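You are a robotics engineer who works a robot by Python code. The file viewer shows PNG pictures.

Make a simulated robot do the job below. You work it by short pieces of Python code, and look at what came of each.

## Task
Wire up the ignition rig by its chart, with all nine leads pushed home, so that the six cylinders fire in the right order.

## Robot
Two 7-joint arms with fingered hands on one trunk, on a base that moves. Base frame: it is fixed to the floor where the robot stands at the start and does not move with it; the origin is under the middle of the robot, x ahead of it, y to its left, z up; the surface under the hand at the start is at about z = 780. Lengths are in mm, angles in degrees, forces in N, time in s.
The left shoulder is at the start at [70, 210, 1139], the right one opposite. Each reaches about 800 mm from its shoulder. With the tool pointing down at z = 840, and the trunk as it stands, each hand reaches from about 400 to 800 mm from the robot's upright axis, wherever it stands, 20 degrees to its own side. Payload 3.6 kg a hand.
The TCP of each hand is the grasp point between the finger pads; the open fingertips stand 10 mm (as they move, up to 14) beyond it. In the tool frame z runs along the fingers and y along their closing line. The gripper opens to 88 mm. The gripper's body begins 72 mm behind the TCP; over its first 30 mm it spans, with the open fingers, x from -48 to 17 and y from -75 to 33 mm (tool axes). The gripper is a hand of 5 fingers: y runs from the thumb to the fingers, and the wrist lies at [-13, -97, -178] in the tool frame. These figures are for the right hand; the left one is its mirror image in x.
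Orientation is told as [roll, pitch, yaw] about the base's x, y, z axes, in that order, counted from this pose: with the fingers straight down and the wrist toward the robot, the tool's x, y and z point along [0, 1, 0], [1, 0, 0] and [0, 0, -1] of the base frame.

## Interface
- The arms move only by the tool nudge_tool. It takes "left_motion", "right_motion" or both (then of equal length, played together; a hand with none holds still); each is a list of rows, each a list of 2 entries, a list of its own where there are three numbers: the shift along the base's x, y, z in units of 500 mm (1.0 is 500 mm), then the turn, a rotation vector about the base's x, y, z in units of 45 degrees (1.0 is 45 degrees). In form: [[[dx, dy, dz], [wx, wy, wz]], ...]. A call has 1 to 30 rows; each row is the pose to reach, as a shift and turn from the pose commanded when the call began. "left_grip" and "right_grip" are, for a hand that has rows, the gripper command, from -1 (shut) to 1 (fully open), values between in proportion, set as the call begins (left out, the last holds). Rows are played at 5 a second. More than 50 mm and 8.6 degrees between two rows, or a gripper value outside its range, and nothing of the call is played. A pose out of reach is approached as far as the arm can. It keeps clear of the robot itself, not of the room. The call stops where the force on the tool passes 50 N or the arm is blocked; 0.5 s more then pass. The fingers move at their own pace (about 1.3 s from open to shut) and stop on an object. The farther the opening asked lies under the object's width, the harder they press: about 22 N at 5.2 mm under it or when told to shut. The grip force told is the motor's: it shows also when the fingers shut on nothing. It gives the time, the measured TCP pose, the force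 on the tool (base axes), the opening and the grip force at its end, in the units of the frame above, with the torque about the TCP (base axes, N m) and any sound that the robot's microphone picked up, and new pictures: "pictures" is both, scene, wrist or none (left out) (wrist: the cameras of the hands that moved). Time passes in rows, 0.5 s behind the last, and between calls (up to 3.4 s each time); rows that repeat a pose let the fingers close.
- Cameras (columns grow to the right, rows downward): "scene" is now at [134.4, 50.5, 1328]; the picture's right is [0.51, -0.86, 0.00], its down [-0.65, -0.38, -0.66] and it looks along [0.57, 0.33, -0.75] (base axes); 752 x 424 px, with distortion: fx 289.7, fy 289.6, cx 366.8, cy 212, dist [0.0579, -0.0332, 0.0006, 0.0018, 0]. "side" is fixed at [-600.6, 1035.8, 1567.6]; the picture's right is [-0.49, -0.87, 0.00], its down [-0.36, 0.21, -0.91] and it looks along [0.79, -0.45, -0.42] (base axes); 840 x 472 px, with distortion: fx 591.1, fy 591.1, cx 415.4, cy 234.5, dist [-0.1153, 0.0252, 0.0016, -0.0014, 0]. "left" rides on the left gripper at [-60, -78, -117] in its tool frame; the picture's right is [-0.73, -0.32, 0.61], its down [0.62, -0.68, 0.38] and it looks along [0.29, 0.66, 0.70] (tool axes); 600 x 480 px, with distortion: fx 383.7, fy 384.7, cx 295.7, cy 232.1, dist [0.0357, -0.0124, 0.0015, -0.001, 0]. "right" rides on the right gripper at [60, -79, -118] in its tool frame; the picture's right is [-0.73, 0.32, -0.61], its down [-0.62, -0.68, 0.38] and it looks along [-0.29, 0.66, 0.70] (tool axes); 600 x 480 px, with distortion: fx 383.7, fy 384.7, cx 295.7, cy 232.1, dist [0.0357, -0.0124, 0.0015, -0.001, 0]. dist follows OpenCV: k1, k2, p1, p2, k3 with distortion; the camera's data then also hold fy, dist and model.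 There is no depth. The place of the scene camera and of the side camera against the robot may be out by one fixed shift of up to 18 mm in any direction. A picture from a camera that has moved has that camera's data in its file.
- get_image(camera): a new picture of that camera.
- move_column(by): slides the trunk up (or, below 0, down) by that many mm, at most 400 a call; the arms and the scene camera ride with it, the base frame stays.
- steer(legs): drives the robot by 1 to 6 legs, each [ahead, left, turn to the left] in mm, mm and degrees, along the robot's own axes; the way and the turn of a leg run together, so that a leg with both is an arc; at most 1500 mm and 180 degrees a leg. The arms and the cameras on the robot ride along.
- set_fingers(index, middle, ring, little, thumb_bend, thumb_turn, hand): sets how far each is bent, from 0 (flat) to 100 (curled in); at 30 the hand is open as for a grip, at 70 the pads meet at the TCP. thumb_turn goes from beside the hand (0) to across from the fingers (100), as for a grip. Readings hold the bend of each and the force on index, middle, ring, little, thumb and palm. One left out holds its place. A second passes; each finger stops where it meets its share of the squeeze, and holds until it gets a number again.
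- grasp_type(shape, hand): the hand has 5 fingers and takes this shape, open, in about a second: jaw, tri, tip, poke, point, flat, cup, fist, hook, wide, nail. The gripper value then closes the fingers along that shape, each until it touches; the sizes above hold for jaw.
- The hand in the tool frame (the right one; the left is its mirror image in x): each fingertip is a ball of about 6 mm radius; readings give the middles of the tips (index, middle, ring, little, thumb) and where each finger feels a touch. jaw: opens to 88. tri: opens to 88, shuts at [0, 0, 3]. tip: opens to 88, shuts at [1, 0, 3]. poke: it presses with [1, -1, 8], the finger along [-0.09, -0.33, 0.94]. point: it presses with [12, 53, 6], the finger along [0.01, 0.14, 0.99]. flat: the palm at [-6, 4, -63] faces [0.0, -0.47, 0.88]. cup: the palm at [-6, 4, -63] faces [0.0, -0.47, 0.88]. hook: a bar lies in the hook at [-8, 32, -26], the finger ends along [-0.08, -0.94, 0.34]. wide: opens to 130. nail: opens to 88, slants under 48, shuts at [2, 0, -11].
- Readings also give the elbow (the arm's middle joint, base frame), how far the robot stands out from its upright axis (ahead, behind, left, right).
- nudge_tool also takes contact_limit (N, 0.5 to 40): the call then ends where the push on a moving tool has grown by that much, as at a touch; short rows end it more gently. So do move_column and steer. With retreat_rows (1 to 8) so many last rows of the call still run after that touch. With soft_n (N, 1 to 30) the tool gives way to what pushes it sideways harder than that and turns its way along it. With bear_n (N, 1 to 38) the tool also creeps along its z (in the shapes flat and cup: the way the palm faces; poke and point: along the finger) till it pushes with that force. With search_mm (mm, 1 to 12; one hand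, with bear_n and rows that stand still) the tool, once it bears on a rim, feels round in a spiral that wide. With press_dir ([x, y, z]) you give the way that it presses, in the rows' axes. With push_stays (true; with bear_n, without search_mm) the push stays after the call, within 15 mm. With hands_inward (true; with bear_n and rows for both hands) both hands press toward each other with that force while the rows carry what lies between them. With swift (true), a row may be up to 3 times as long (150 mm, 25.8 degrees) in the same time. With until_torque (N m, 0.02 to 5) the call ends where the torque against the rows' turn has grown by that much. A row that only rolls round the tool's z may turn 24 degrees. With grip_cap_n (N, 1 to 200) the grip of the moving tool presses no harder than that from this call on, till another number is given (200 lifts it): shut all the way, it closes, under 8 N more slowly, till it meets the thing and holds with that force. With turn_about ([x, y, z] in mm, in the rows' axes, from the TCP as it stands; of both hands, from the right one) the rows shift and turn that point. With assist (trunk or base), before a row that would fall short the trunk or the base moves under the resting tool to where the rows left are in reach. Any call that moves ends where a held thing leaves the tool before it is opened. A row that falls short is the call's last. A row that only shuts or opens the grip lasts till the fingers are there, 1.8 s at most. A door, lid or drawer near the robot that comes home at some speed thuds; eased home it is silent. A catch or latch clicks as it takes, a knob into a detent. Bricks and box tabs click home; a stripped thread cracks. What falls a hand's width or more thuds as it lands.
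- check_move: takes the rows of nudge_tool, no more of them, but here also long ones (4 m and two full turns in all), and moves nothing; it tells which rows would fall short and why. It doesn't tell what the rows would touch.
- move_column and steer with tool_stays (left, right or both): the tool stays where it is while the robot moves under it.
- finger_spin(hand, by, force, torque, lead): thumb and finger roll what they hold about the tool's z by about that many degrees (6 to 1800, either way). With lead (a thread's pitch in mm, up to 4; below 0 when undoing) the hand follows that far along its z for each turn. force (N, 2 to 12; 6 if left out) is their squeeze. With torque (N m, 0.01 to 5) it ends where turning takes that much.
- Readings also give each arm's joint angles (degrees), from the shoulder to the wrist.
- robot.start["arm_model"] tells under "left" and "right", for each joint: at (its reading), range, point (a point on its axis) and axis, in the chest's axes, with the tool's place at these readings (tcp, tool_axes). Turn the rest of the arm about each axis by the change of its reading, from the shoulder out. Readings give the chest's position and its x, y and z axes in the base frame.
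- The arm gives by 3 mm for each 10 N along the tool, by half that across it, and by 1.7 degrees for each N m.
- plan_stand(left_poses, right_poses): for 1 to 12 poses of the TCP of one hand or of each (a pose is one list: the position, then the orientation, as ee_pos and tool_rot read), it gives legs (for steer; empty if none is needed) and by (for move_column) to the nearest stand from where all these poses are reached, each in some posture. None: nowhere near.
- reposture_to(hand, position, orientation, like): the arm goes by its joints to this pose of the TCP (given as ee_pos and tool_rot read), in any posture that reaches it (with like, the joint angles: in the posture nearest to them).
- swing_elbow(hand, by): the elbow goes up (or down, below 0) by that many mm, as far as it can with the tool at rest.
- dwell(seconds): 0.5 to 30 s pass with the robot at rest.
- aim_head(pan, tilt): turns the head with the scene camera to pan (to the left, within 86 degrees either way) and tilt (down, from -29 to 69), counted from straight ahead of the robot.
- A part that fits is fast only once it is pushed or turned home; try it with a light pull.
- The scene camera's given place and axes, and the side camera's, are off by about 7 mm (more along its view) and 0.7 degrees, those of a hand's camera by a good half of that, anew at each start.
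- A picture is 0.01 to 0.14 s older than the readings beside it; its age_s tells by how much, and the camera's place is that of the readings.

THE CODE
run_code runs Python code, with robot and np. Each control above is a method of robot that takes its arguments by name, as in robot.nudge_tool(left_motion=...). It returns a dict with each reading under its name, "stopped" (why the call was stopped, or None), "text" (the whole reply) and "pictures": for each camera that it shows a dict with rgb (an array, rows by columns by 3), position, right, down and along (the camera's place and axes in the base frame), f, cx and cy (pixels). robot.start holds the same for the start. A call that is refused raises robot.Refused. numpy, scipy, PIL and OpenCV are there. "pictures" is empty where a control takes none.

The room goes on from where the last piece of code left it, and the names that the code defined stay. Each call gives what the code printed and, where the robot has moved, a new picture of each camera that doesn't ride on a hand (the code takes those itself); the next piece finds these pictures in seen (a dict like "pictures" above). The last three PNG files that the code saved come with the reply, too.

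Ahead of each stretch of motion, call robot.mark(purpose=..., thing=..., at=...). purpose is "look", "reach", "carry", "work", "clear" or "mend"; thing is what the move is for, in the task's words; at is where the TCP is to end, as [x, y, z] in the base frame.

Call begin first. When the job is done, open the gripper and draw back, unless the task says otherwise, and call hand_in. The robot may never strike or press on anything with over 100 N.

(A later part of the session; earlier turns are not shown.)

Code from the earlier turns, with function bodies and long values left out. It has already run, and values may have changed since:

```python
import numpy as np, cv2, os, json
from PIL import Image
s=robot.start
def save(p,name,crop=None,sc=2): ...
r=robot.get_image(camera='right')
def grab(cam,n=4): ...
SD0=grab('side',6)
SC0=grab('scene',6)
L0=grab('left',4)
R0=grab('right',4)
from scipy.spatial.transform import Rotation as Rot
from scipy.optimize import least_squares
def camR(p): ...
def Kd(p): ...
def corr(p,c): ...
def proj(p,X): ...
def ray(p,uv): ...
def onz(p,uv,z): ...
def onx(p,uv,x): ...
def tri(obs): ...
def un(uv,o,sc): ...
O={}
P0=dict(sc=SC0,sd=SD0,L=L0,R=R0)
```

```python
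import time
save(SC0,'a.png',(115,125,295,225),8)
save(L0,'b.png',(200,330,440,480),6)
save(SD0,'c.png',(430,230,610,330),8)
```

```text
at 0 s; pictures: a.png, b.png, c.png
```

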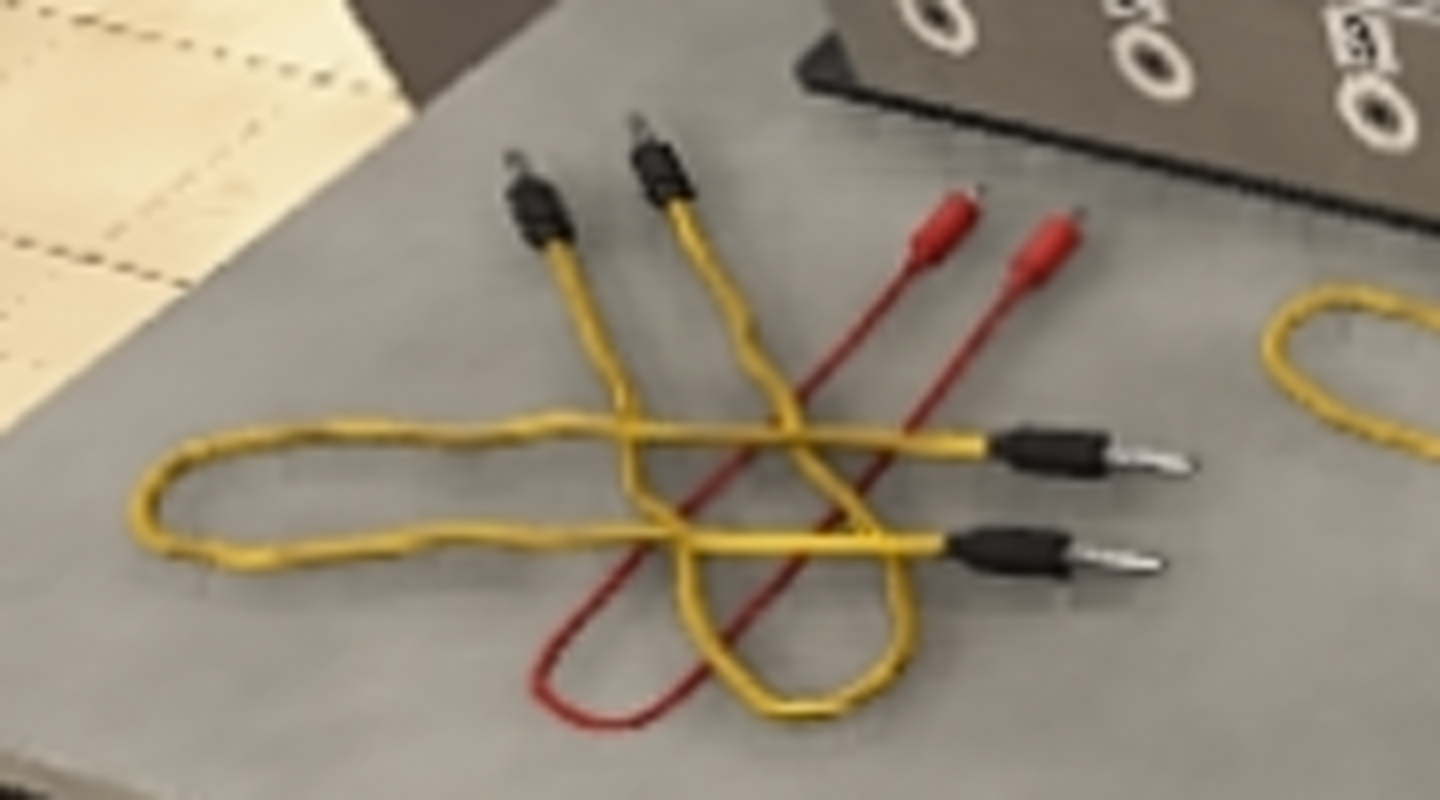

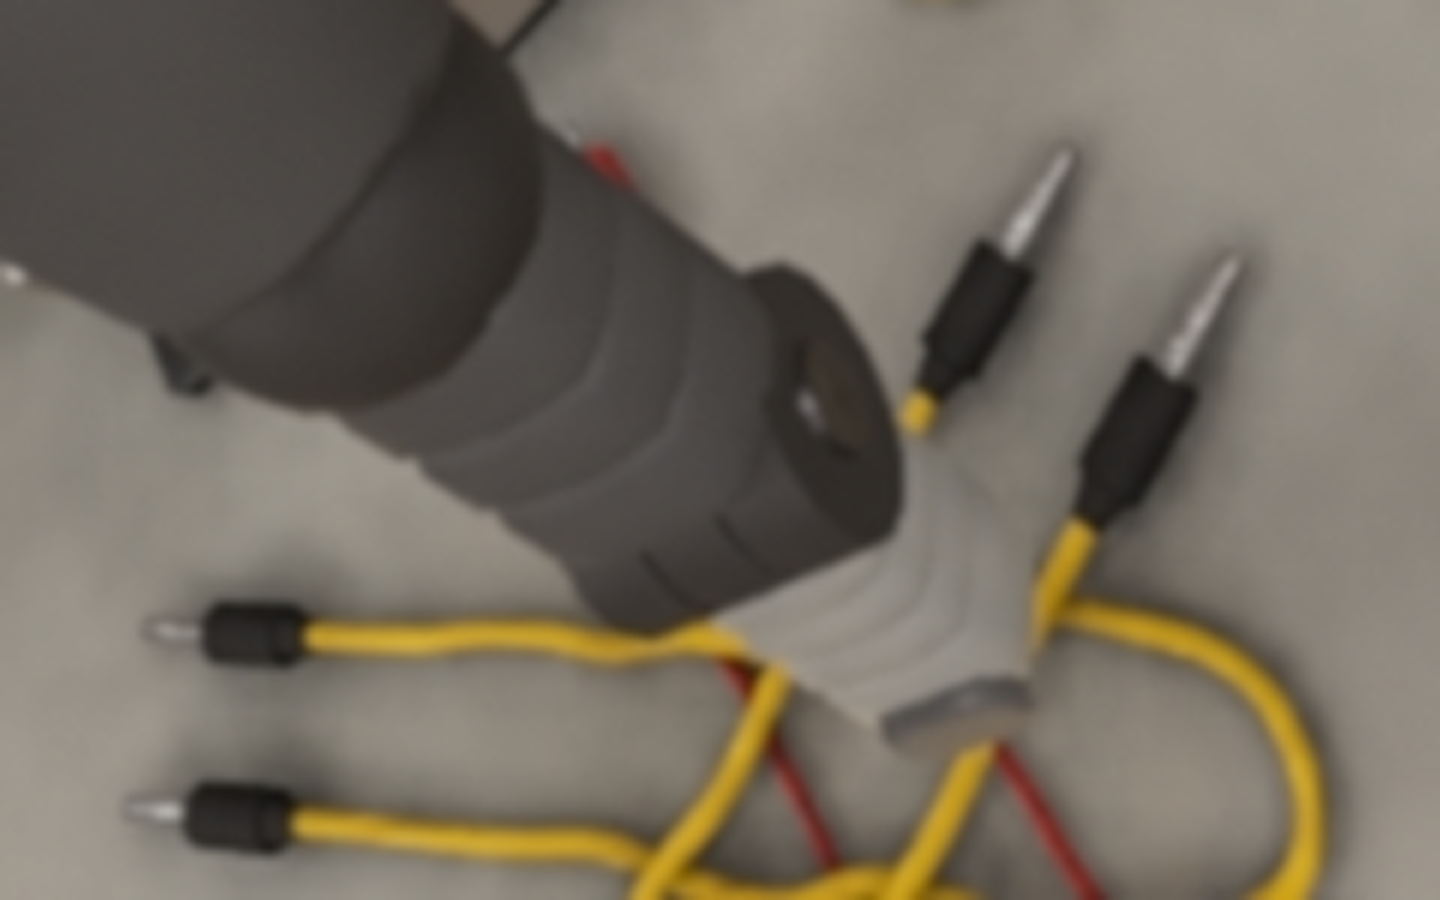

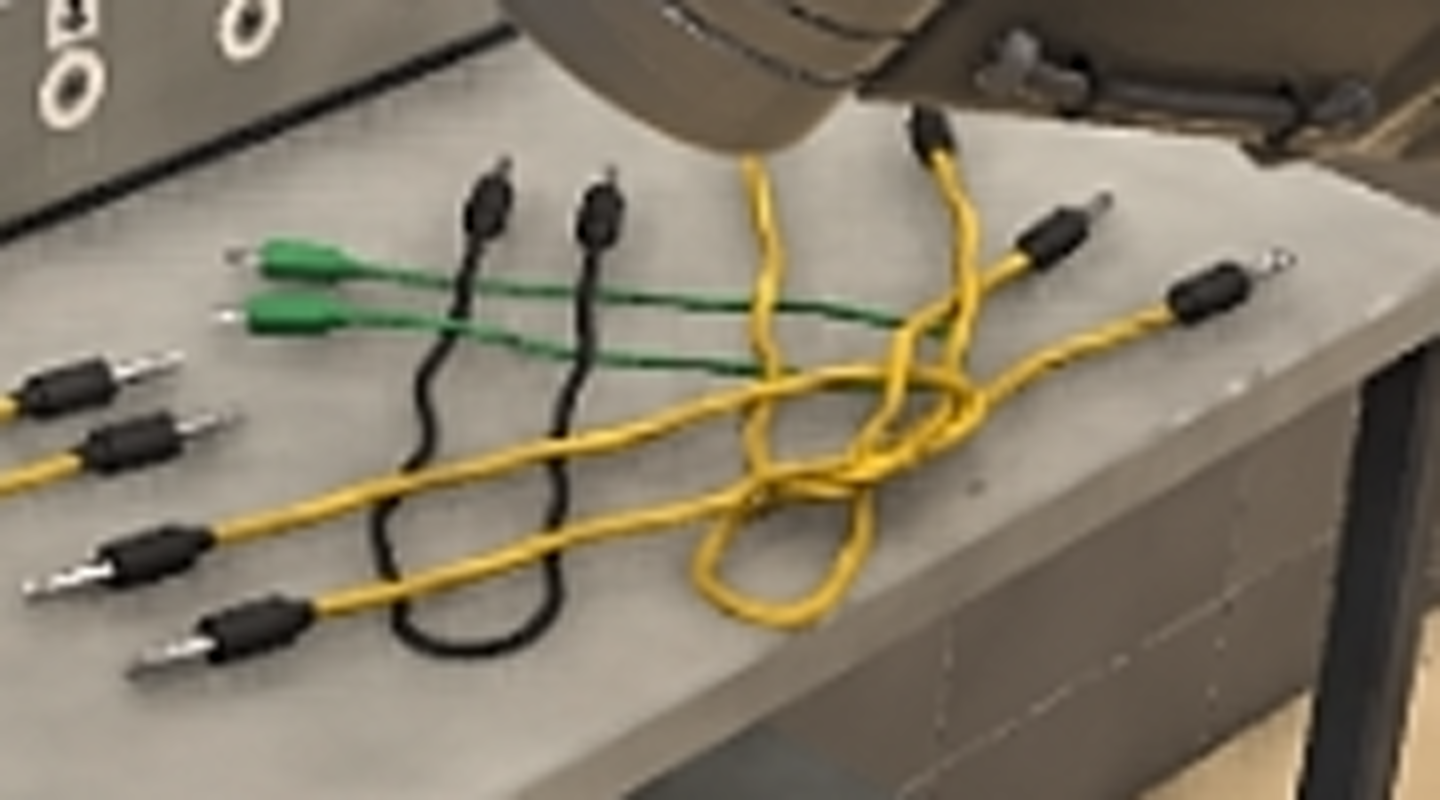

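```python
def addo(c,o,sc,d):
    for k,v in d.items(): O[c][k]=un(v,o,sc)
addo('sc',(290,180),6,dict(A1n=(420,87),A1t=(552,143),A2n=(368,149),A2t=(507,208),B1n=(300,256),B1t=(180,202),B2n=(228,353),B2t=(106,290),G1n=(700,210),G1t=(650,133),G2n=(790,192),G2t=(737,108),K1n=(900,234),K1t=(1053,206),K2n=(955,312),K2t=(1106,275),C1n=(1250,347),C1t=(1378,292),C2n=(1370,504),C2t=(1499,455),D1n=(1244,645),D1t=(1452,684),D2n=(1262,820),D2t=(1498,908)))
addo('sc',(115,125),8,dict(E1n=(987,446),E1t=(1195,466),E2n=(946,545),E2t=(1166,564),F1n=(677,203),F1t=(635,115),F2n=(557,243),F2t=(510,152),R1n=(912,268),R1t=(983,185),R2n=(1010,296),R2t=(1084,208)))
addo('L',(320,100),5,dict(A1n=(836,496),A1t=(1058,341),A2n=(942,598),A2t=(1179,436),B1n=(1168,752),B1t=(910,911),B2n=(1376,917),B2t=(1086,1076),G1t=(1088,212),G1n=(1330,158),G2t=(1090,75),G2n=(1330,26)))
addo('L',(200,330),6,dict(E1n=(925,397),E1t=(1072,148),E2n=(1085,523),E2t=(1237,256),F1n=(303,636),F1t=(145,630),F2n=(291,823),F2t=(126,808)))
addo('R',(0,180),5,dict(A1t=(66,82),G1n=(293,260),G1t=(248,97),G2n=(462,246),G2t=(421,92),K1n=(603,352),K1t=(823,337),K2n=(638,484),K2t=(857,454),C1n=(988,580),C1t=(1144,514),C2n=(1046,800),C2t=(1192,725),D1n=(843,984),D1t=(1053,1022),D2n=(787,1216),D2t=(1000,1309)))
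addo('sd',(430,230),8,dict(A1n=(18,405),A1t=(184,359),A2n=(80,462),A2t=(240,415),B1n=(214,538),B1t=(25,591),B2n=(313,609),B2t=(128,668),G1t=(215,318),G2t=(228,258),D1n=(1025,260),D1t=(1112,197),D2n=(1172,313),D2t=(1294,256),C2n=(940,153)))
addo('sd',(200,230),4,dict(E1n=(588,412),E1t=(652,372),E2n=(652,435),E2t=(716,395),F1n=(233,482),F1t=(116,482),F2n=(220,528),F2t=(99,528),R1n=(390,422),R1t=(341,383),R2n=(450,396),R2t=(402,358)))
names=list(O['sc']); cams=['sc','sd','L','R']
X0=np.array([tri([(P0[c],O[c][k]) for c in O if k in O[c]]) for k in names])
pri=dict(sc=[8,8,10,.5,.5,.5],sd=[8,8,10,.5,.5,.5],L=[2.3,2.3,3,.3,.3,.3],R=[2.3,2.3,3,.3,.3,.3])
def res(v):
    C=v[:24].reshape(4,6); X=v[24:].reshape(-1,3); r=[]
    for i,c in enumerate(cams):
        p=corr(P0[c],C[i]); ks=[k for k in names if k in O[c]]
        r.append(((proj(p,X[[names.index(k) for k in ks]])-np.array([O[c][k] for k in ks]))/0.4).ravel()); r.append(C[i]/pri[c])
    g=lambda k:X[names.index(k)]
    zc=np.array([g('c%d'%i)[2] for i in range(1,7)]); r.append((zc-zc.mean())/0.2)
    zc=np.array([g(k+'n')[2] for k in ['A1','A2','B1','B2','C1','C2','D1','D2','E1','E2','F1','F2','K1','K2']]); r.append((zc-zc.mean())/1.)
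    return np.concatenate(r)
so=least_squares(res,np.r_[np.zeros(24),X0.ravel()],loss='soft_l1')
C=so.x[:24].reshape(4,6); W=dict(zip(names,so.x[24:].reshape(-1,3)))
np.set_printoptions(precision=2); print(C, np.sqrt(np.mean(so.fun**2))); np.set_printoptions(precision=1)
for k in names[:18]: print(k,W[k])
for k in sorted(set(n[:2] for n in names[18:])):
    d=W[k+'t']-W[k+'n']; print(k,W[k+'n'],W[k+'t'],round(np.linalg.norm(d),1),round(np.degrees(np.arctan2(d[1],d[0]))))
```

```text
[[13.09  5.87 -7.33  0.88 -0.81 -0.29]
 [-0.74  4.71  3.96  0.03 -0.15  0.25]
 [ 0.47  0.76 -2.88 -0.06  0.16 -0.08]
 [-0.11 -2.45  1.18 -0.08 -0.34  0.21]] 0.6718216446279839
c1 [589.5 746.7 834.2]
c2 [608.5 657.7 834.2]
c3 [625.3 570.1 834.2]
c4 [696.3 217.5 834.2]
c5 [714.8 129.3 834.2]
c6 [732.5  41.1 834.2]
pts [676.8 315.7 812.2]
minus [696.5 218.6 975.7]
plus [707.5 167.4 974.7]
HT [702.5 193.  947.6]
V12 [730.1  40.4 965.3]
T1 [660.5 393.9 939.9]
T4 [667.8 361.1 919.7]
T2 [666.4 361.1 882.2]
T5 [660.8 393.4 862.9]
T3 [653.9 425.8 882.2]
T6 [654.3 425.8 920.8]
TC [661.5 393.6 901.1]
A1 [583.4 307.7 785.5] [583.  242.2 783.7] 65.5 -90
A2 [541.5 308.2 785. ] [542.  242.6 782.5] 65.6 -90
B1 [476.7 298.9 786.5] [482.3 365.  778. ] 66.9 85
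B2 [423.5 295.3 786.9] [428.2 360.5 781.3] 65.6 86
C1 [619.5 -36.4 786.6] [675.6 -72.3 782.3] 66.7 -33
C2 [571.6 -88.6 787.1] [ 626.2 -126.3  775.4] 67.4 -35
D1 [496.  -63.  785.9] [ 518.2 -125.2  784.4] 66.1 -70
D2 [441.1 -82.1 784.8] [ 447.6 -148.1  786.8] 66.4 -84
E1 [460.9 610.9 788.6] [492.7 554.2 780.1] 65.6 -61
E2 [421.1 588.  788.7] [452.9 531.6 779.8] 65.5 -61
F1 [499.2 807.4 785.8] [528.  864.7 784.5] 64.2 63
F2 [461.6 825.4 785.6] [489.8 883.3 785.1] 64.3 64
G1 [576.9 172.6 786.6] [610.8 212.  780. ] 52.4 49
G2 [609.5 145.1 782.9] [643.6 183.9 780.9] 51.7 49
K1 [606.7  97.2 786.5] [656.6  49.7 781.4] 69.0 -44
K2 [580.   65.7 786.5] [628.   20.3 786.2] 66.1 -43
R1 [517.3 709.5 781.6] [565.3 722.4 783.8] 49.7 15
R2 [525.  669.5 781.5] [574.5 681.2 783.3] 50.8 13
at 0 s; pictures: none, as the robot has not moved
```

```python
PC={c:corr(P0[c],C[i]) for i,c in enumerate(cams)}
def ortho(p,org,eu,ev,nu,nv,mmpp=1.0):
    uu,vv=np.meshgrid(np.arange(nu),np.arange(nv))
    X=np.array(org)+mmpp*(uu.reshape(-1,1)*np.array(eu)+vv.reshape(-1,1)*np.array(ev))
    m=proj(p,X).reshape(nv,nu,2).astype(np.float32)
    Y=(X-p['position'])@camR(p).T; bad=((Y[:,2]<=1)|(np.hypot(Y[:,0],Y[:,1])>1.6*Y[:,2])).reshape(nv,nu); m[bad]=-10
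    return cv2.remap(p['rgb'],m[...,0],m[...,1],cv2.INTER_CUBIC)
def top(p,x0=200,x1=850,y0=-300,y1=1000,z=783,mm=0.8,grid=100):
    im=ortho(p,[x1,y1,z],[0,-1,0],[-1,0,0],int((y1-y0)/mm),int((x1-x0)/mm),mm)
    for x in range(int(np.ceil(x0/grid))*grid,int(x1)+1,grid):
        for y in range(int(np.ceil(y0/grid))*grid,int(y1)+1,grid):
            cv2.drawMarker(im,(int((y1-y)/mm),int((x1-x)/mm)),(0,0,255),cv2.MARKER_CROSS,7,1)
        cv2.putText(im,str(x),(2,int((x1-x)/mm)+4),0,.45,(0,0,255),1)
    for y in range(int(np.ceil(y0/grid))*grid,int(y1)+1,grid): cv2.putText(im,str(y),(int((y1-y)/mm)-12,12),0,.45,(0,255,255),1)
    return im
Image.fromarray(top(PC['sc'])).save('a.png')
Image.fromarray(top(PC['sd'])).save('b.png')
d=W['c1']-W['c6']; el=d/np.linalg.norm(d); en=np.cross(el,[0,0,1.]); print(np.degrees(np.arctan2(en[1],en[0])))
eu=np.array([0,0,1.]); ORG=W['TC'].copy(); ORG[2]=0
rig=lambda X:np.array([en,el,eu])@(np.array(X)-ORG)
for k in names[:18]: print(k,rig(W[k]))
def t2(a,b): 
    X=tri([(PC['sc'],a),(PC['sd'],b)]); return rig(X), (proj(PC['sc'],X)[0]-a)
print('chart BR',t2(un((478,240),(200,60),4),un((678,417),(190,140),4)))
print('chart TR',t2(un((627,127),(100,0),3),un((665,143),(190,140),4)))
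print('chart TL',t2(un((202,63),(100,0),3),un((96,292),(190,140),4)))
print('block top R',t2(un((415,278),(200,60),4),un((641,476),(190,140),4)))
print('shelf end',t2(np.array([652,68.]),np.array([521,123.])))
print('table FR',t2(np.array([592,367.]),np.array([616,260.])))
```

```text
11.46155809015703
c1 [ -0.5 360.4 834.2]
c2 [  0.5 269.5 834.2]
c3 [ -0.4 180.3 834.2]
c4 [  -0.9 -179.4  834.2]
c5 [  -0.3 -269.6  834.2]
c6 [  -0.5 -359.5  834.2]
pts [ -0.5 -79.3 812.2]
minus [  -0.5 -178.3  975.7]
plus [   0.1 -230.8  974.7]
HT [   0.3 -204.7  947.6]
V12 [  -3.  -359.7  965.3]
T1 [ -1.    0.6 939.9]
T4 [ -0.3 -33.  919.7]
T2 [ -1.7 -32.7 882.2]
T5 [ -0.7   0.  862.9]
T3 [ -1.1  33.2 882.2]
T6 [ -0.7  33.  920.8]
TC [  0.    0.  901.1]
chart BR (array([ 21.6,  83.2, 899.7]), array([-0. ,  0.7]))
chart TR (array([  22.8,   83.7, 1085. ]), array([-0. ,  0.4]))
chart TL (array([  23.5,  452.1, 1085.9]), array([0. , 0.1]))
block top R (array([  4.4, 124.8, 875.3]), array([ 0. , -0.1]))
shelf end (array([  11.4, -529.2, 1120.8]), array([-0.3,  0.5]))
table FR (array([-346.8, -575.8,  773.8]), array([0.2, 0.6]))
at 0 s; pictures: a.png, b.png
```

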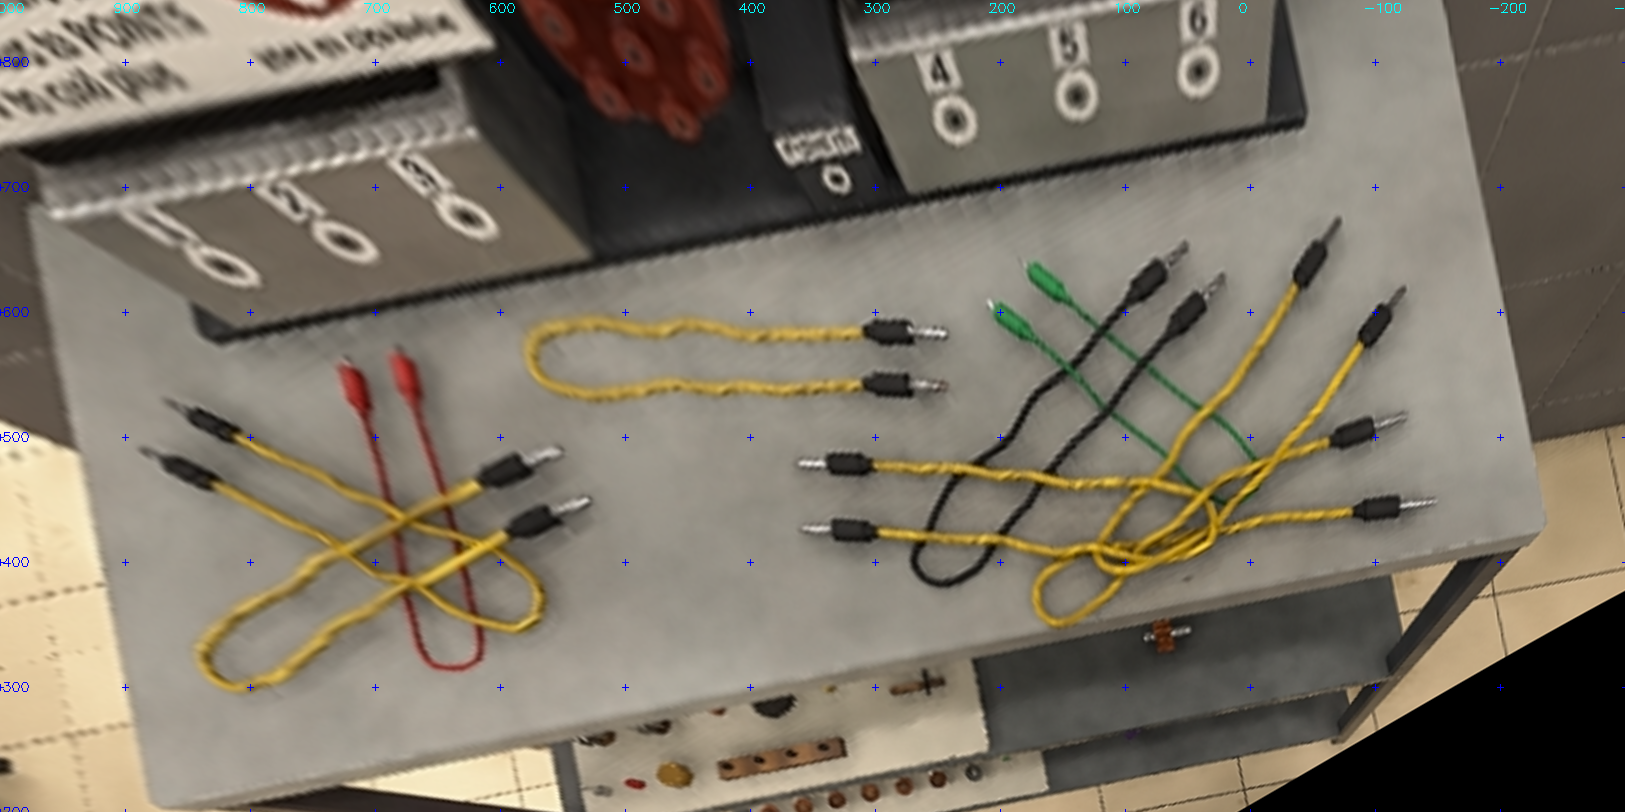

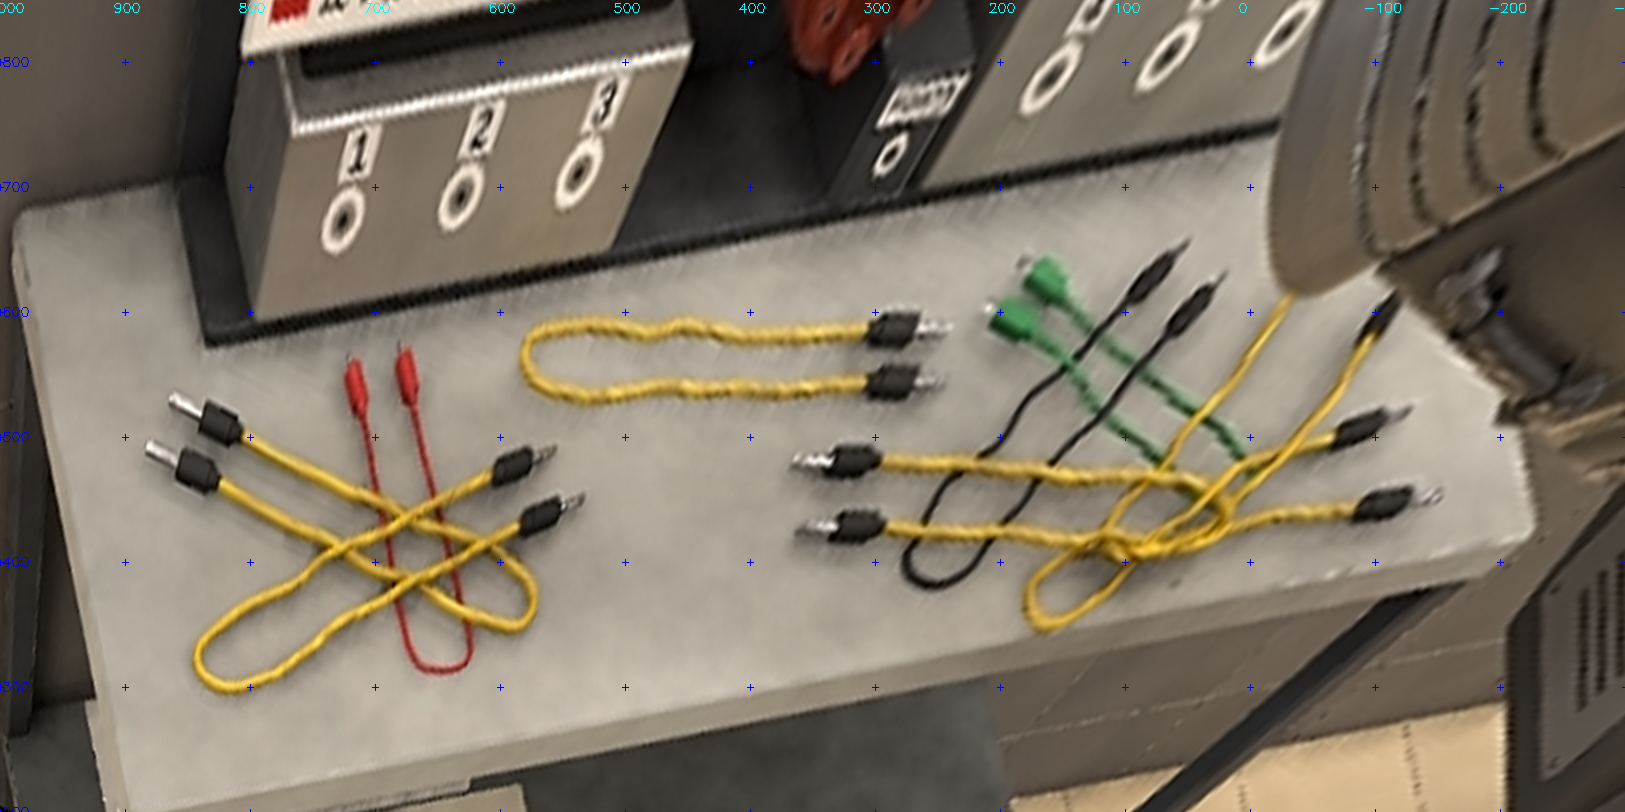

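```python
im=SD0['rgb'].copy()
print(proj(PC['sd'],L0['position']),proj(PC['sd'],R0['position']))
save(SD0,'a.png',(390,20,650,200),6)
AM=s['arm_model']
R00=np.array([[0,1,0],[1,0,0],[0,0,-1.]]).T   # columns: tool axes in base
def rpy2R(o): return Rot.from_euler('xyz',o,degrees=True).as_matrix()@R00
def R2rpy(R): return Rot.from_matrix(R@R00.T).as_euler('xyz',degrees=True)
def rotm(a,t):
    K=np.array([[0,-a[2],a[1]],[a[2],0,-a[0]],[-a[1],a[0],0]]); return np.eye(3)+np.sin(t)*K+(1-np.cos(t))*K@K
MD={}
for h in AM:
    m=AM[h]; ax=np.array(m['axis']); ax/=np.linalg.norm(ax,axis=1)[:,None]
    u,_,vt=np.linalg.svd(np.array(m['tool_axes']).T)
    MD[h]=dict(at=np.array(m['at']),lo=np.array(m['range'])[:,0],hi=np.array(m['range'])[:,1],pt=np.array(m['point']),ax=ax,tcp=np.array(m['tcp']),R=u@vt)
def fk(h,q):
    m=MD[h]; R=np.eye(3); t=np.zeros(3); P=[];A=[]
    for i in range(7):
        P.append(R@m['pt'][i]+t); A.append(R@m['ax'][i])
        Ri=rotm(m['ax'][i],np.radians(q[i]-m['at'][i])); t=t+R@(m['pt'][i]-Ri@m['pt'][i]); R=R@Ri
    return R@m['tcp']+t,R@m['R'],np.array(P),np.array(A)
def ik(h,p,R,q0,it=80,mid=0.3):
    m=MD[h]; q=np.array(q0,float); c=(m['lo']+m['hi'])/2; hw=(m['hi']-m['lo'])/2
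    for k in range(it):
        x,Rr,P,A=fk(h,q); e=np.r_[(p-x)/300,Rot.from_matrix(R@Rr.T).as_rotvec()]
        J=np.vstack([np.cross(A,x-P).T/300,A.T]); Jp=J.T@np.linalg.inv(J@J.T+1e-3*np.eye(6))
        u=(q-c)/hw; g=-mid*u**5*(1 if k<it-10 else 0)
        dq=Jp@e+(np.eye(7)-np.linalg.pinv(J)@J)@g
        dq*=min(1,0.3/(np.abs(dq).max()+1e-9)); q=np.clip(q+np.degrees(dq),m['lo'],m['hi'])
    x,Rr,P,A=fk(h,q)
    return q,np.linalg.norm(p-x)+5*np.degrees(np.linalg.norm(Rot.from_matrix(R@Rr.T).as_rotvec())),np.minimum(q-m['lo'],m['hi']-q).min(),P
for h in MD:
    for q in ([0,0,0,0,0,0,0],[0,0,0,90,0,0,0],[0,0,0,90,90,0,0],[0,90,0,0,0,0,0]):
        x,R,P,A=fk(h,q); print(h,q,x,R2rpy(R),P[1],P[3],P[5],P[6],A[6])
```

```text
[[486.4 118.7]] [[582.   76.1]]
left [0, 0, 0, 0, 0, 0, 0] [  39.7  197.  -797.7] [ 0.1 36.9  0.1] [ 68.3 208.5   0.6] [  97.8  208.9 -306.1] [  69.   209.3 -597.4] [  69.1  209.4 -652.3] [-0. -0.  1.]
left [0, 0, 0, 90, 0, 0, 0] [ 589.4  196.4 -364.3] [  0.2 -53.1  -0.1] [ 68.3 208.5   0.6] [  97.8  208.9 -306.1] [ 389.1  208.9 -334.9] [ 444.   208.9 -334.8] [-1.  0. -0.]
left [0, 0, 0, 90, 90, 0, 0] [ 589.4  179.3 -322. ] [-90.   -0.1  53. ] [ 68.3 208.5   0.6] [  97.8  208.9 -306.1] [ 389.1  209.  -334.8] [ 444.   208.9 -334.7] [-1. -0. -0.]
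left [0, 90, 0, 0, 0, 0, 0] [  38.5 1006.8  -10.9] [90.  -0.1 37. ] [ 68.3 208.5   0.6] [ 97.4 515.2   1.1] [ 68.1 806.5   1.4] [ 68.1 861.4   1.5] [-0. -1. -0.]
right [0, 0, 0, 0, 0, 0, 0] [  39.8 -198.2 -798.5] [ 0.1 36.9  0.1] [  68.3 -212.1   -0.1] [  97.9 -211.6 -306.9] [  69.2 -211.1 -598.1] [  69.3 -211.  -653.1] [ 0.  0. -1.]
right [0, 0, 0, 90, 0, 0, 0] [ 589.6 -198.9 -364.9] [  0.2 -53.1  -0.1] [  68.3 -212.1   -0.1] [  97.9 -211.6 -306.9] [ 389.2 -211.5 -335.6] [ 444.2 -211.5 -335.5] [1. 0. 0.]
right [0, 0, 0, 90, 90, 0, 0] [ 589.5 -181.9 -322.6] [ 90.1   0.  -53. ] [  68.3 -212.1   -0.1] [  97.9 -211.6 -306.9] [ 389.2 -211.6 -335.5] [ 444.2 -211.6 -335.4] [1. 0. 0.]
right [0, 90, 0, 0, 0, 0, 0] [   38.7 -1010.4   -14.1] [-89.9  -0.  -37. ] [  68.3 -212.1   -0.1] [  97.5 -518.9   -0.6] [  68.4 -810.1   -1.1] [  68.4 -865.1   -1.2] [-0. -1. -0.]
at 0 s; pictures: a.png
```

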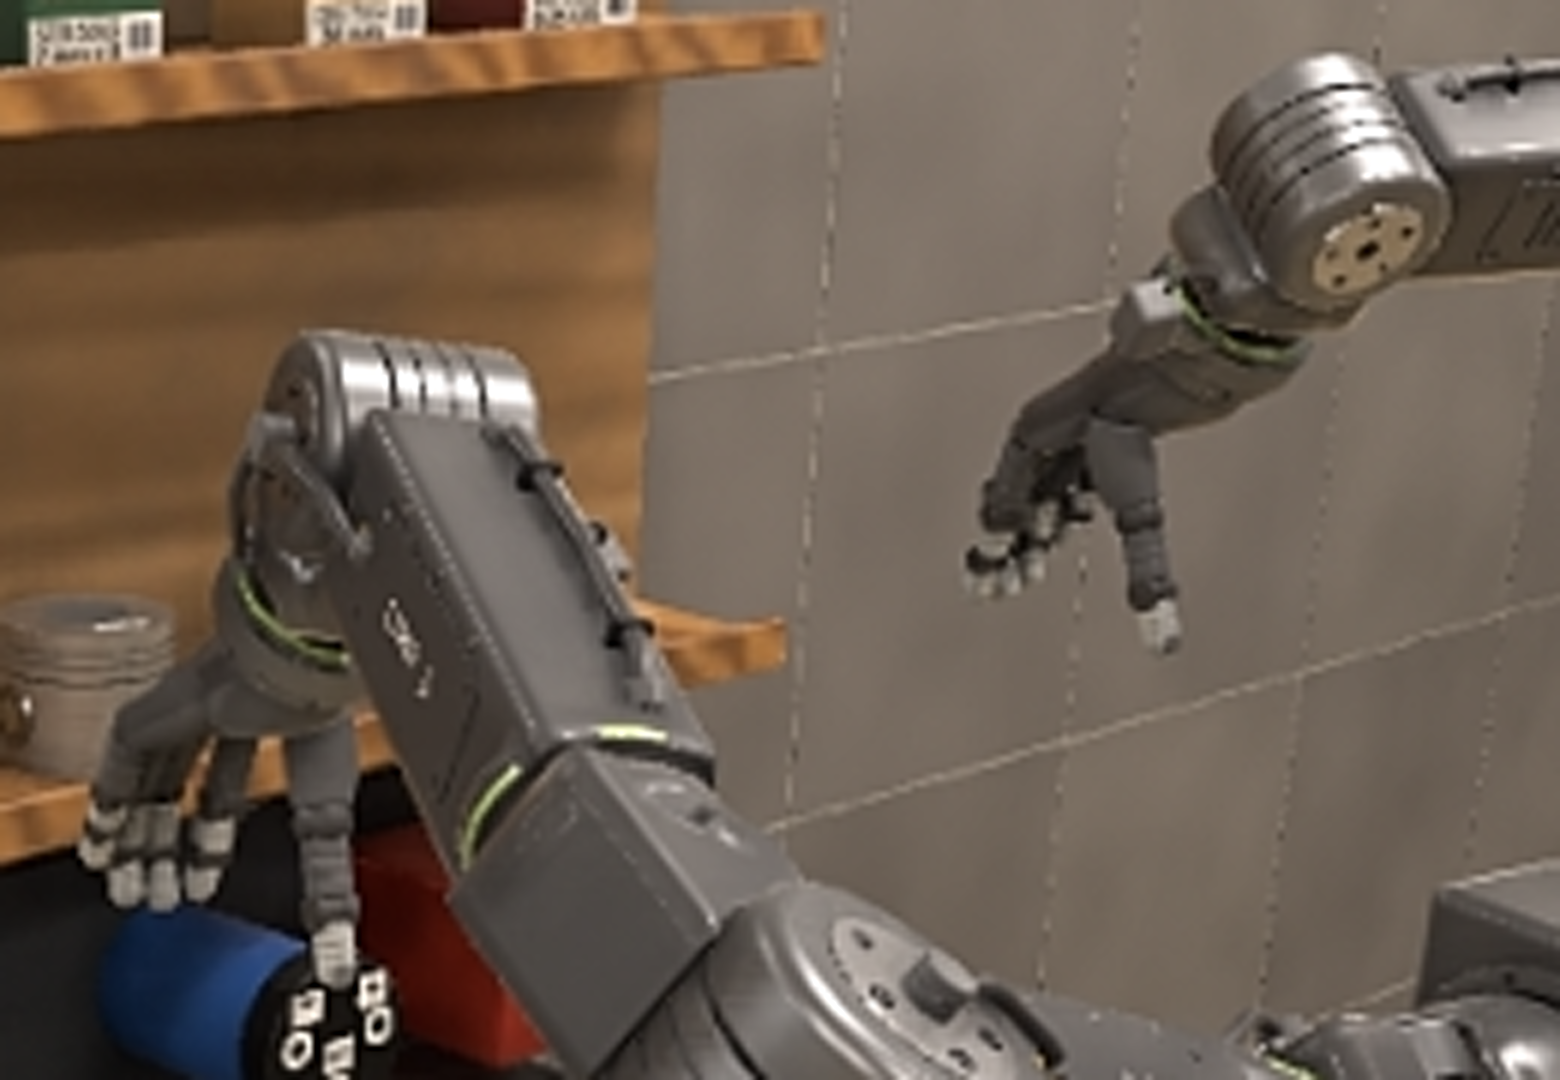

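```python
def Rz(a): return Rot.from_euler('z',a,degrees=True).as_matrix()
def graspR(h,psi,th,phi=0,side=1):
    # plug axis at yaw psi, fingers leaning th toward the pin, roll phi about the plug axis (right-handed)
    a=Rz(psi)@[1,0,0]; u=np.array([0,0,1.]); t=np.radians(th)
    z=a*np.sin(t)-u*np.cos(t); x=(a*np.cos(t)+u*np.sin(t))*(1 if h=='right' else -1)*side
    R=np.array([x,np.cross(z,x),z]).T
    return rotm(a,np.radians(phi))@R
rng=np.random.default_rng(0)
def best(h,p,R,n=6):
    m=MD[h]; out=[]
    for i in range(n):
        q0=rng.uniform(m['lo']*.7,m['hi']*.7); q0[0]=rng.uniform(0,100); q0[1]=rng.uniform(10,90); q0[3]=80
        q,e,mg,P=ik(h,p,R,q0,60)
        if e<3: out.append((mg,q,P))
    return max(out,key=lambda t:t[0]) if out else None
t0=time.time()
for dz in (-300,-400,-500):
  for y in (-400,-200,0):
    for x in (450,600):
        row=[]
        for psi in range(-90,240,30):
            b=best('left',np.array([x,-y,dz]),graspR('left',-psi,30),3)
            row.append('%3d'%b[0] if b else '  .')
        print(dz,x,y,' '.join(row))
print(list(range(-90,240,30)),time.time()-t0)
```

```text
-300 450 -400   .   .   .   2  15  29  34  22   0   .   .
-300 600 -400   .   .   4   8  15  47  26   .   .   .   .
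-300 450 -200   .   .   0   .   0   .  20   0  16   0   .
-300 600 -200   .   .   .   .   3  22  31  25   .   .   .
-300 450 0   .   .   .   0   7   1  17  26  15  19   .
-300 600 0   .   .   .   .   0  17  32  29   8   .   .
-400 450 -400   .   .   3  14  23  31  36  15   .   .   .
-400 600 -400   .   .  10  18  28  39  26   .   .   .   .
-400 450 -200   .   .   .   4   .  25  34  31   .   .   .
-400 600 -200   .   .   .   6  15  26  47  18   .   .   .
-400 450 0   .   .   .   0   6  15  24  37  30  17   .
-400 600 0   .   .   .   .   7  21  45  37   .   .   .
-500 450 -400   .   3  11  25  41  36  57  10   .   .   .
-500 600 -400   .   .   .  30  46  39   .   .   .   .   .
-500 450 -200   .   .   .  10  27  30  53  43  26   .   .
-500 600 -200   .   .   .  13  26  35  47   .   .   .   .
-500 450 0   .   .   .   .  11   .  43  40  40   .   .
-500 600 0   .   .   .   .  10  22  27   .   .   .   .
[-90, -60, -30, 0, 30, 60, 90, 120, 150, 180, 210] 31.79351544380188
at 0 s; pictures: none, as the robot has not moved
```

```python
def best2(h,p,R,seeds):
    out=[]
    for q0 in seeds:
        q,e,mg,P=ik(h,p,R,q0,50)
        if e<3 and q[5]<0: out.append((mg,q,P))
    return max(out,key=lambda t:t[0]) if out else None
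seeds=[[40,60,-20,90,90,-60,0],[70,30,-40,80,60,-60,90],[30,30,0,80,100,-60,-90]]
t0=time.time()
print('mirror view (as right arm); columns: target left of robot axis',list(range(-600,301,100)))
for hd in (0,-20):
 for dz in (-330,-480):
  for phi in (0,30,60):
        row=[];qq=None
        for y in range(-600,301,100):
            p=Rz(-hd)@np.array([640,y,dz]); 
            R=graspR('left',hd,30,-phi)
            b=best2('left',p*[1,-1,1],R,seeds)
            row.append('%3d'%b[0] if b else '  .')
            if b and y==-200: qq=b[1].round()
        print(hd,dz,phi,' '.join(row),qq)
print(graspR('left',0,30,-60),time.time()-t0)
```

```text
mirror view (as right arm); columns: target left of robot axis [-600, -500, -400, -300, -200, -100, 0, 100, 200, 300]
0 -330 0  34  18  12   8   3   .   .   .   .   . [ 33. -18.   6.  72. -57. -78. 100.]
0 -330 30   .  23  18  11   4   0   .   2   .   . [ 60.  35. -71.  80.  42. -76. 152.]
0 -330 60   .   .  21  24  20  12   8  11   .   . [ 48.  39. -52.  76.  64. -61. 137.]
0 -480 0   .   .  31  22  14   .   .   .   .   . [ 37.  -8.  -8.  36. -50. -63. 131.]
0 -480 30   .   .  30  24  18  18   5   .   .   . [ 32.   3. -10.  53.  -6. -62. 118.]
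0 -480 60   .   .   .  22  33  31  19   .   .   . [ 39.  21. -38.  44.  58. -47. 112.]
-20 -330 0   .   .  14   7   2   .   .   .   .   . [ 55. -20. -43.  34. -21. -78. 126.]
-20 -330 30   .   .  22  15  11   9   .   .   .   . [ 65.   0. -72.  48.  39. -70. 136.]
-20 -330 60   .   .   .  21  23  19   4   .   .   . [ 63.   6. -66.  43.  71. -57. 122.]
-20 -480 0   .   .   .   .   .   .   .   .   .   . None
-20 -480 30   .   .   .   .   .   .   .   .   .   . None
-20 -480 60   .   .   .   .   .   .   .   .   .   . None
[[-0.9  0.   0.5]
 [-0.4  0.5 -0.8]
 [-0.2 -0.9 -0.4]] 15.665305376052856
at 0 s; pictures: none, as the robot has not moved
```

```python
YAW=np.degrees(np.arctan2(en[1],en[0])); RG=np.array([en,el,eu]).T
unrig=lambda v:ORG+RG@np.array(v,float)
ZT=778.5
ST=dict(s)
LOG=[]
def upd(r):
    for k,v in r.items():
        if k!='pictures': ST[k]=v
    LOG.append({k:v for k,v in r.items() if k!='pictures'}); return r
def pose(h): return np.array(ST[h+'_ee_pos'],float),rpy2R(ST[h+'_tool_rot'])
def brief(h,r=None):
    r=r or ST
    print('t',r.get('time_s'),'stop',r.get('stopped'),'|',h,r[h+'_ee_pos'],r[h+'_tool_rot'],'F',r[h+'_wrist_force'],'T',r[h+'_wrist_torque'],'w',r[h+'_gripper_width'],'g',r[h+'_gripper_force'],'q',np.round(r[h+'_joint angles']))
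def path(p0,R0,wps,v=42,w=7.5,ease=True,smooth=0.0):
    # wps: list of (p,R); returns absolute poses for rows, eased at both ends, corners rounded
    P=[p0]+[np.array(a,float) for a,b in wps]; Rs=[R0]+[b for a,b in wps]
    dp=[];dr=[];ss=[0]
    for i in range(len(P)-1):
        rv=Rot.from_matrix(Rs[i+1]@Rs[i].T).as_rotvec(); L=max(np.linalg.norm(P[i+1]-P[i])/v,np.degrees(np.linalg.norm(rv))/w,1e-3)
        dr.append(rv); ss.append(ss[-1]+L)
    S=ss[-1]
    def at(x):
        x=min(max(x,0),S); i=min(np.searchsorted(ss,x,side='right')-1,len(dr)-1); f=(x-ss[i])/(ss[i+1]-ss[i])
        return P[i]+f*(P[i+1]-P[i]),Rot.from_rotvec(f*dr[i]).as_matrix()@Rs[i]
    n=int(np.ceil(S+(1.3 if ease and S>1 else 0)))
    wv=np.ones(n)
    if ease and n>=3: wv[0]=.5; wv[-1]=.35; wv[-2]=min(wv[-2],.8)
    while S/wv.sum()>1.1: wv=np.insert(wv,1,1.)
    xs=np.cumsum(wv)/wv.sum()*S; out=[]
    for x in xs:
        p,R=at(x); sm=min(smooth,x,S-x)
        if sm>0: p=np.mean([at(x+e)[0] for e in np.linspace(-sm,sm,7)],0)
        out.append((p,R))
    return out
def rows_of(p0,R0,ps): return [[((p-p0)/500).tolist(),(np.degrees(Rot.from_matrix(R@R0.T).as_rotvec())/45).tolist()] for p,R in ps]
def mkrows(h,wps,**k):
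    p0,R0=pose(h); return rows_of(p0,R0,path(p0,R0,wps,**k))
def chk(h,wps,**k):
    rows=mkrows(h,wps,**k); r=robot.check_move(**{h+'_motion':rows[:30]}); print(len(rows),'rows:',r['text'][:900]); return r
PIC={}
def go(h,wps,grip=None,pics='wrist',v=42,w=7.5,smooth=0.8,hold=0,ease=True,**kw):
    rows=mkrows(h,wps,v=v,w=w,smooth=smooth,ease=ease); rows+= [rows[-1]]*hold
    assert len(rows)<=30,len(rows)
    a={h+'_motion':rows}
    if grip is not None: a[h+'_grip']=grip
    r=upd(robot.nudge_tool(pictures=pics,**a,**kw)); brief(h); PIC.update(r['pictures']); return r
def chestpose(n,l,hd,z):
    p=unrig([n,l,z]); return p,Rz(YAW+hd)
def sim(h,q0,chest,p0,R0,wps,show=True):
    cp,cR=chest; q=np.array(q0,float); worst=0; mm=99
    for wp in wps:
        for p,R in path(p0,R0,[wp],ease=False):
            q,e,mg,P=ik(h,cR.T@(p-cp),cR.T@R,q,25); worst=max(worst,e); mm=min(mm,mg)
        p0,R0=wp
        if show: print(rig(wp[0]),'err %.1f worst %.1f margin %.0f'%(e,worst,mg),q.round(),'elbow',P[3].round())
        worst=0
    return q
def plugc(k):
    n,t=W[k+'n'],W[k+'t']; d=(t-n)[:2]; psi=np.degrees(np.arctan2(d[1],d[0])); c=n+Rz(psi)@[22,0,0]; c[2]=ZT+8; return c,psi
def sockp(k): 
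    v=rig(W[k]); v[0]=-50; return unrig(v)
for zc in (1139,1220):
    ch=chestpose(-690,120,0,zc); h='right'
    p0=ch[0]+ch[1]@(np.array(s['right_ee_pos'])-s['chest position']); R0_=ch[1]@rpy2R(s['right_tool_rot'])
    wps=[]
    for k,so_,phi in (('G1','pts',30),('B1','T5',45),('B2','c5',45)):
        c,psi=plugc(k); wps+=[(c+[0,0,80],graspR(h,psi,30)),(c,graspR(h,psi,30)),(sockp(so_),graspR(h,YAW,30,phi)),(sockp(so_)+35*en,graspR(h,YAW,30,phi))]
    print(zc); sim(h,s['right_joint angles'],ch,p0,R0_,wps)
print(graspR('right',0,30,45))
```

```text
1139
[-109.5 -186.2  866.5] err 0.0 worst 0.0 margin 16 [ 62.  63. -78. 107.  29. -65. 121.] elbow [ 218. -472.  -73.]
[-109.5 -186.2  786.5] err 0.0 worst 0.0 margin 21 [ 40.  55. -61.  99.  17. -60. 118.] elbow [ 205. -450. -141.]
[-50.  -79.3 812.2] err 0.0 worst 0.0 margin 4 [ 61.  35. -72.  80.  43. -77. 153.] elbow [ 307. -364. -121.]
[-15.  -79.3 812.2] err 0.0 worst 0.0 margin 8 [ 64.  29. -73.  68.  45. -73. 147.] elbow [ 325. -338. -115.]
[-193.8  -34.9  866.5] err 0.0 worst 0.0 margin 20 [ 49.  60. -68. 124.  30. -58.  98.] elbow [ 210. -464. -107.]
[-193.8  -34.9  786.5] err 0.0 worst 0.0 margin 29 [ 34.  54. -63. 115.  19. -50.  97.] elbow [ 192. -446. -158.]
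[-50.    0.  862.9] err 0.0 worst 0.0 margin 8 [ 66.  32. -73.  83.  55. -73. 160.] elbow [ 323. -352. -102.]
[-15.    0.  862.9] err 0.0 worst 0.0 margin 11 [ 69.  27. -74.  71.  57. -70. 154.] elbow [ 338. -328.  -93.]
[-246.9  -27.8  866.5] err 0.0 worst 0.0 margin 9 [ 45.  64. -69. 135.  24. -61. 104.] elbow [ 187. -477. -104.]
[-246.9  -27.8  786.5] err 0.0 worst 0.0 margin 19 [ 27.  58. -62. 125.  12. -54. 101.] elbow [ 164. -459. -157.]
[ -50.  -269.6  834.2] err 0.0 worst 0.0 margin 21 [ 60.  54. -65.  66.  74. -60. 119.] elbow [ 251. -443.  -90.]
[ -15.  -269.6  834.2] err 0.0 worst 0.0 margin 22 [ 66.  46. -68.  51.  78. -59. 112.] elbow [ 286. -412.  -86.]
1220
[-109.5 -186.2  866.5] err 0.0 worst 0.0 margin 21 [ 40.  55. -62.  99.  17. -60. 118.] elbow [ 205. -450. -140.]
[-109.5 -186.2  786.5] err 0.0 worst 0.0 margin 29 [ 23.  42. -43.  86.   5. -52. 108.] elbow [ 182. -404. -213.]
[-50.  -79.3 812.2] err 0.0 worst 0.0 margin 5 [ 30.  -2.  -2.  69. -12. -76. 110.] elbow [ 248. -201. -250.]
[-15.  -79.3 812.2] err 0.0 worst 0.0 margin 10 [ 39.  -2.  -2.  55. -12. -71. 111.] elbow [ 283. -202. -221.]
[-193.8  -34.9  866.5] err 0.0 worst 0.0 margin 27 [ 21.  48. -45. 115.  20. -54.  84.] elbow [ 165. -427. -198.]
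[-193.8  -34.9  786.5] err 0.0 worst 0.0 margin 38 [ 14.  42. -45. 103.  13. -43.  81.] elbow [ 149. -401. -230.]
[-50.    0.  862.9] err 0.0 worst 0.0 margin 5 [ 43.  20. -44.  75.  32. -76. 144.] elbow [ 286. -300. -200.]
[-15.    0.  862.9] err 0.0 worst 0.0 margin 10 [ 49.  16. -45.  62.  34. -71. 139.] elbow [ 309. -278. -181.]
[-246.9  -27.8  866.5] err 0.0 worst 0.0 margin 19 [ 17.  55. -50. 125.  13. -55.  93.] elbow [ 145. -449. -182.]
[-246.9  -27.8  786.5] err 0.0 worst 0.0 margin 32 [  8.  46. -46. 112.   6. -45.  89.] elbow [ 119. -418. -224.]
[ -50.  -269.6  834.2] err 0.0 worst 0.0 margin 24 [ 46.  43. -45.  54.  62. -57. 109.] elbow [ 255. -405. -152.]
[ -15.  -269.6  834.2] err 0.0 worst 0.0 margin 26 [ 56.  34. -48.  33.  65. -55.  99.] elbow [ 300. -365. -135.]
[[ 0.9  0.   0.5]
 [-0.4 -0.7  0.6]
 [ 0.4 -0.7 -0.6]]
at 0 s; pictures: none, as the robot has not moved
```

```python
for n_,l_,hd,zc in ((-680,170,0,1280),(-670,150,8,1280),(-680,170,0,1320)):
    ch=chestpose(n_,l_,hd,zc); h='right'
    p0=ch[0]+ch[1]@(np.array(s['right_ee_pos'])-s['chest position']); R0_=ch[1]@rpy2R(s['right_tool_rot'])
    wps=[]
    for k,so_,phi in (('G1','pts',30),('B1','T5',45),('B2','c5',45)):
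        c,psi=plugc(k); wps+=[(c,graspR(h,psi,30)),(sockp(so_)-30*en,graspR(h,YAW,30,phi)),(sockp(so_)+35*en,graspR(h,YAW,30,phi))]
    print(n_,l_,hd,zc); sim(h,s['right_joint angles'],ch,p0,R0_,wps)
save(SC0,'a.png',(200,330,500,424),4)
save(SD0,'b.png',(540,330,840,472),4)
for z in (100,200,300): print(onz(PC['sc'],(340,408),z),onz(PC['sd'],(625,455),z))
```

```text
-680 170 0 1280
[-109.5 -186.2  786.5] err 0.0 worst 0.0 margin 44 [ 16.  37. -31.  72.   3. -37.  98.] elbow [ 163. -382. -239.]
[-80.  -79.3 812.2] err 0.0 worst 0.0 margin 12 [ 22.   4.  -0.  71.  -7. -69. 108.] elbow [ 208. -232. -274.]
[-15.  -79.3 812.2] err 0.0 worst 0.0 margin 23 [ 38.   3.  -1.  44.  -8. -58. 109.] elbow [ 281. -229. -223.]
[-193.8  -34.9  786.5] err 0.0 worst 0.0 margin 50 [  4.  37. -32.  91.  21. -31.  62.] elbow [ 110. -383. -253.]
[-80.    0.  862.9] err 0.0 worst 0.0 margin 7 [ 25.  17. -24.  80.  20. -74. 130.] elbow [ 220. -291. -256.]
[-15.    0.  862.9] err 0.0 worst 0.0 margin 15 [ 39.  12. -26.  57.  23. -66. 124.] elbow [ 280. -264. -218.]
[-246.9  -27.8  786.5] err 0.0 worst 0.0 margin 43 [ -5.  41. -32. 101.  11. -31.  72.] elbow [  74. -402. -243.]
[ -80.  -269.6  834.2] err 0.0 worst 0.0 margin 28 [ 36.  40. -29.  45.  60. -53.  94.] elbow [ 233. -399. -182.]
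[ -15.  -269.6  834.2] err 40.9 worst 40.9 margin 0 [ 60.  24. -35.   2.  65. -47.  73.] elbow [ 328. -323. -124.]
-670 150 8 1280
[-109.5 -186.2  786.5] err 0.0 worst 0.0 margin 41 [  1.  39. -18.  82.  -0. -40. 102.] elbow [ 100. -400. -243.]
[-80.  -79.3 812.2] err 0.0 worst 0.0 margin 10 [ 14.   2.  12.  82. -10. -71. 104.] elbow [ 168. -226. -291.]
[-15.  -79.3 812.2] err 0.0 worst 0.0 margin 16 [ 27.   3.  13.  62. -13. -65. 104.] elbow [ 235. -233. -259.]
[-193.8  -34.9  786.5] err 0.0 worst 0.0 margin 45 [-10.  36. -19.  99.  14. -32.  66.] elbow [  52. -386. -254.]
[-80.    0.  862.9] err 0.0 worst 0.0 margin 3 [ 15.  19. -13.  90.  17. -78. 130.] elbow [ 173. -304. -275.]
[-15.    0.  862.9] err 0.0 worst 0.0 margin 9 [ 28.  17. -16.  72.  19. -72. 127.] elbow [ 233. -295. -247.]
[-246.9  -27.8  786.5] err 0.0 worst 0.0 margin 38 [-19.  39. -20. 106.   5. -31.  76.] elbow [  15. -397. -241.]
[ -80.  -269.6  834.2] err 0.0 worst 0.0 margin 27 [ 16.  49. -14.  62.  58. -54. 103.] elbow [ 153. -438. -192.]
[ -15.  -269.6  834.2] err 0.0 worst 0.0 margin 30 [ 40.  40. -25.  32.  61. -51.  89.] elbow [ 245. -401. -168.]
-680 170 0 1320
[-109.5 -186.2  786.5] err 0.0 worst 0.0 margin 51 [ 16.  30. -27.  61.  -1. -30.  95.] elbow [ 171. -352. -255.]
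[-80.  -79.3 812.2] err 0.0 worst 0.0 margin 21 [ 23.   4.  -1.  61.  -8. -60. 109.] elbow [ 214. -231. -271.]
[-15.  -79.3 812.2] err 0.0 worst 0.0 margin 21 [ 45.   3.  -1.  23. -10. -44. 112.] elbow [ 306. -227. -195.]
[-193.8  -34.9  786.5] err 0.0 worst 0.0 margin 57 [  5.  34. -34.  82.  20. -24.  60.] elbow [ 117. -368. -262.]
[-80.    0.  862.9] err 0.0 worst 0.0 margin 12 [ 23.   9. -14.  72.  13. -69. 121.] elbow [ 212. -253. -270.]
[-15.    0.  862.9] err 0.0 worst 0.0 margin 21 [ 38.   6. -16.  47.  15. -60. 117.] elbow [ 281. -235. -222.]
[-246.9  -27.8  786.5] err 0.0 worst 0.0 margin 53 [ -4.  36. -32.  91.  11. -25.  67.] elbow [  74. -379. -259.]
[ -80.  -269.6  834.2] err 0.0 worst 0.0 margin 26 [ 40.  32. -21.  28.  56. -49.  81.] elbow [ 261. -365. -186.]
[ -15.  -269.6  834.2] err 71.3 worst 71.3 margin 19 [ 48.  28. -36.  21.  62. -47.  84.] elbow [ 290. -343. -170.]
[219.7 181.2 100. ] [ 287.7 -280.7  100. ]
[212.6 169.3 200. ] [ 227.1 -190.6  200. ]
[205.6 157.4 300. ] [ 166.4 -100.6  300. ]
at 0 s; pictures: a.png, b.png
```

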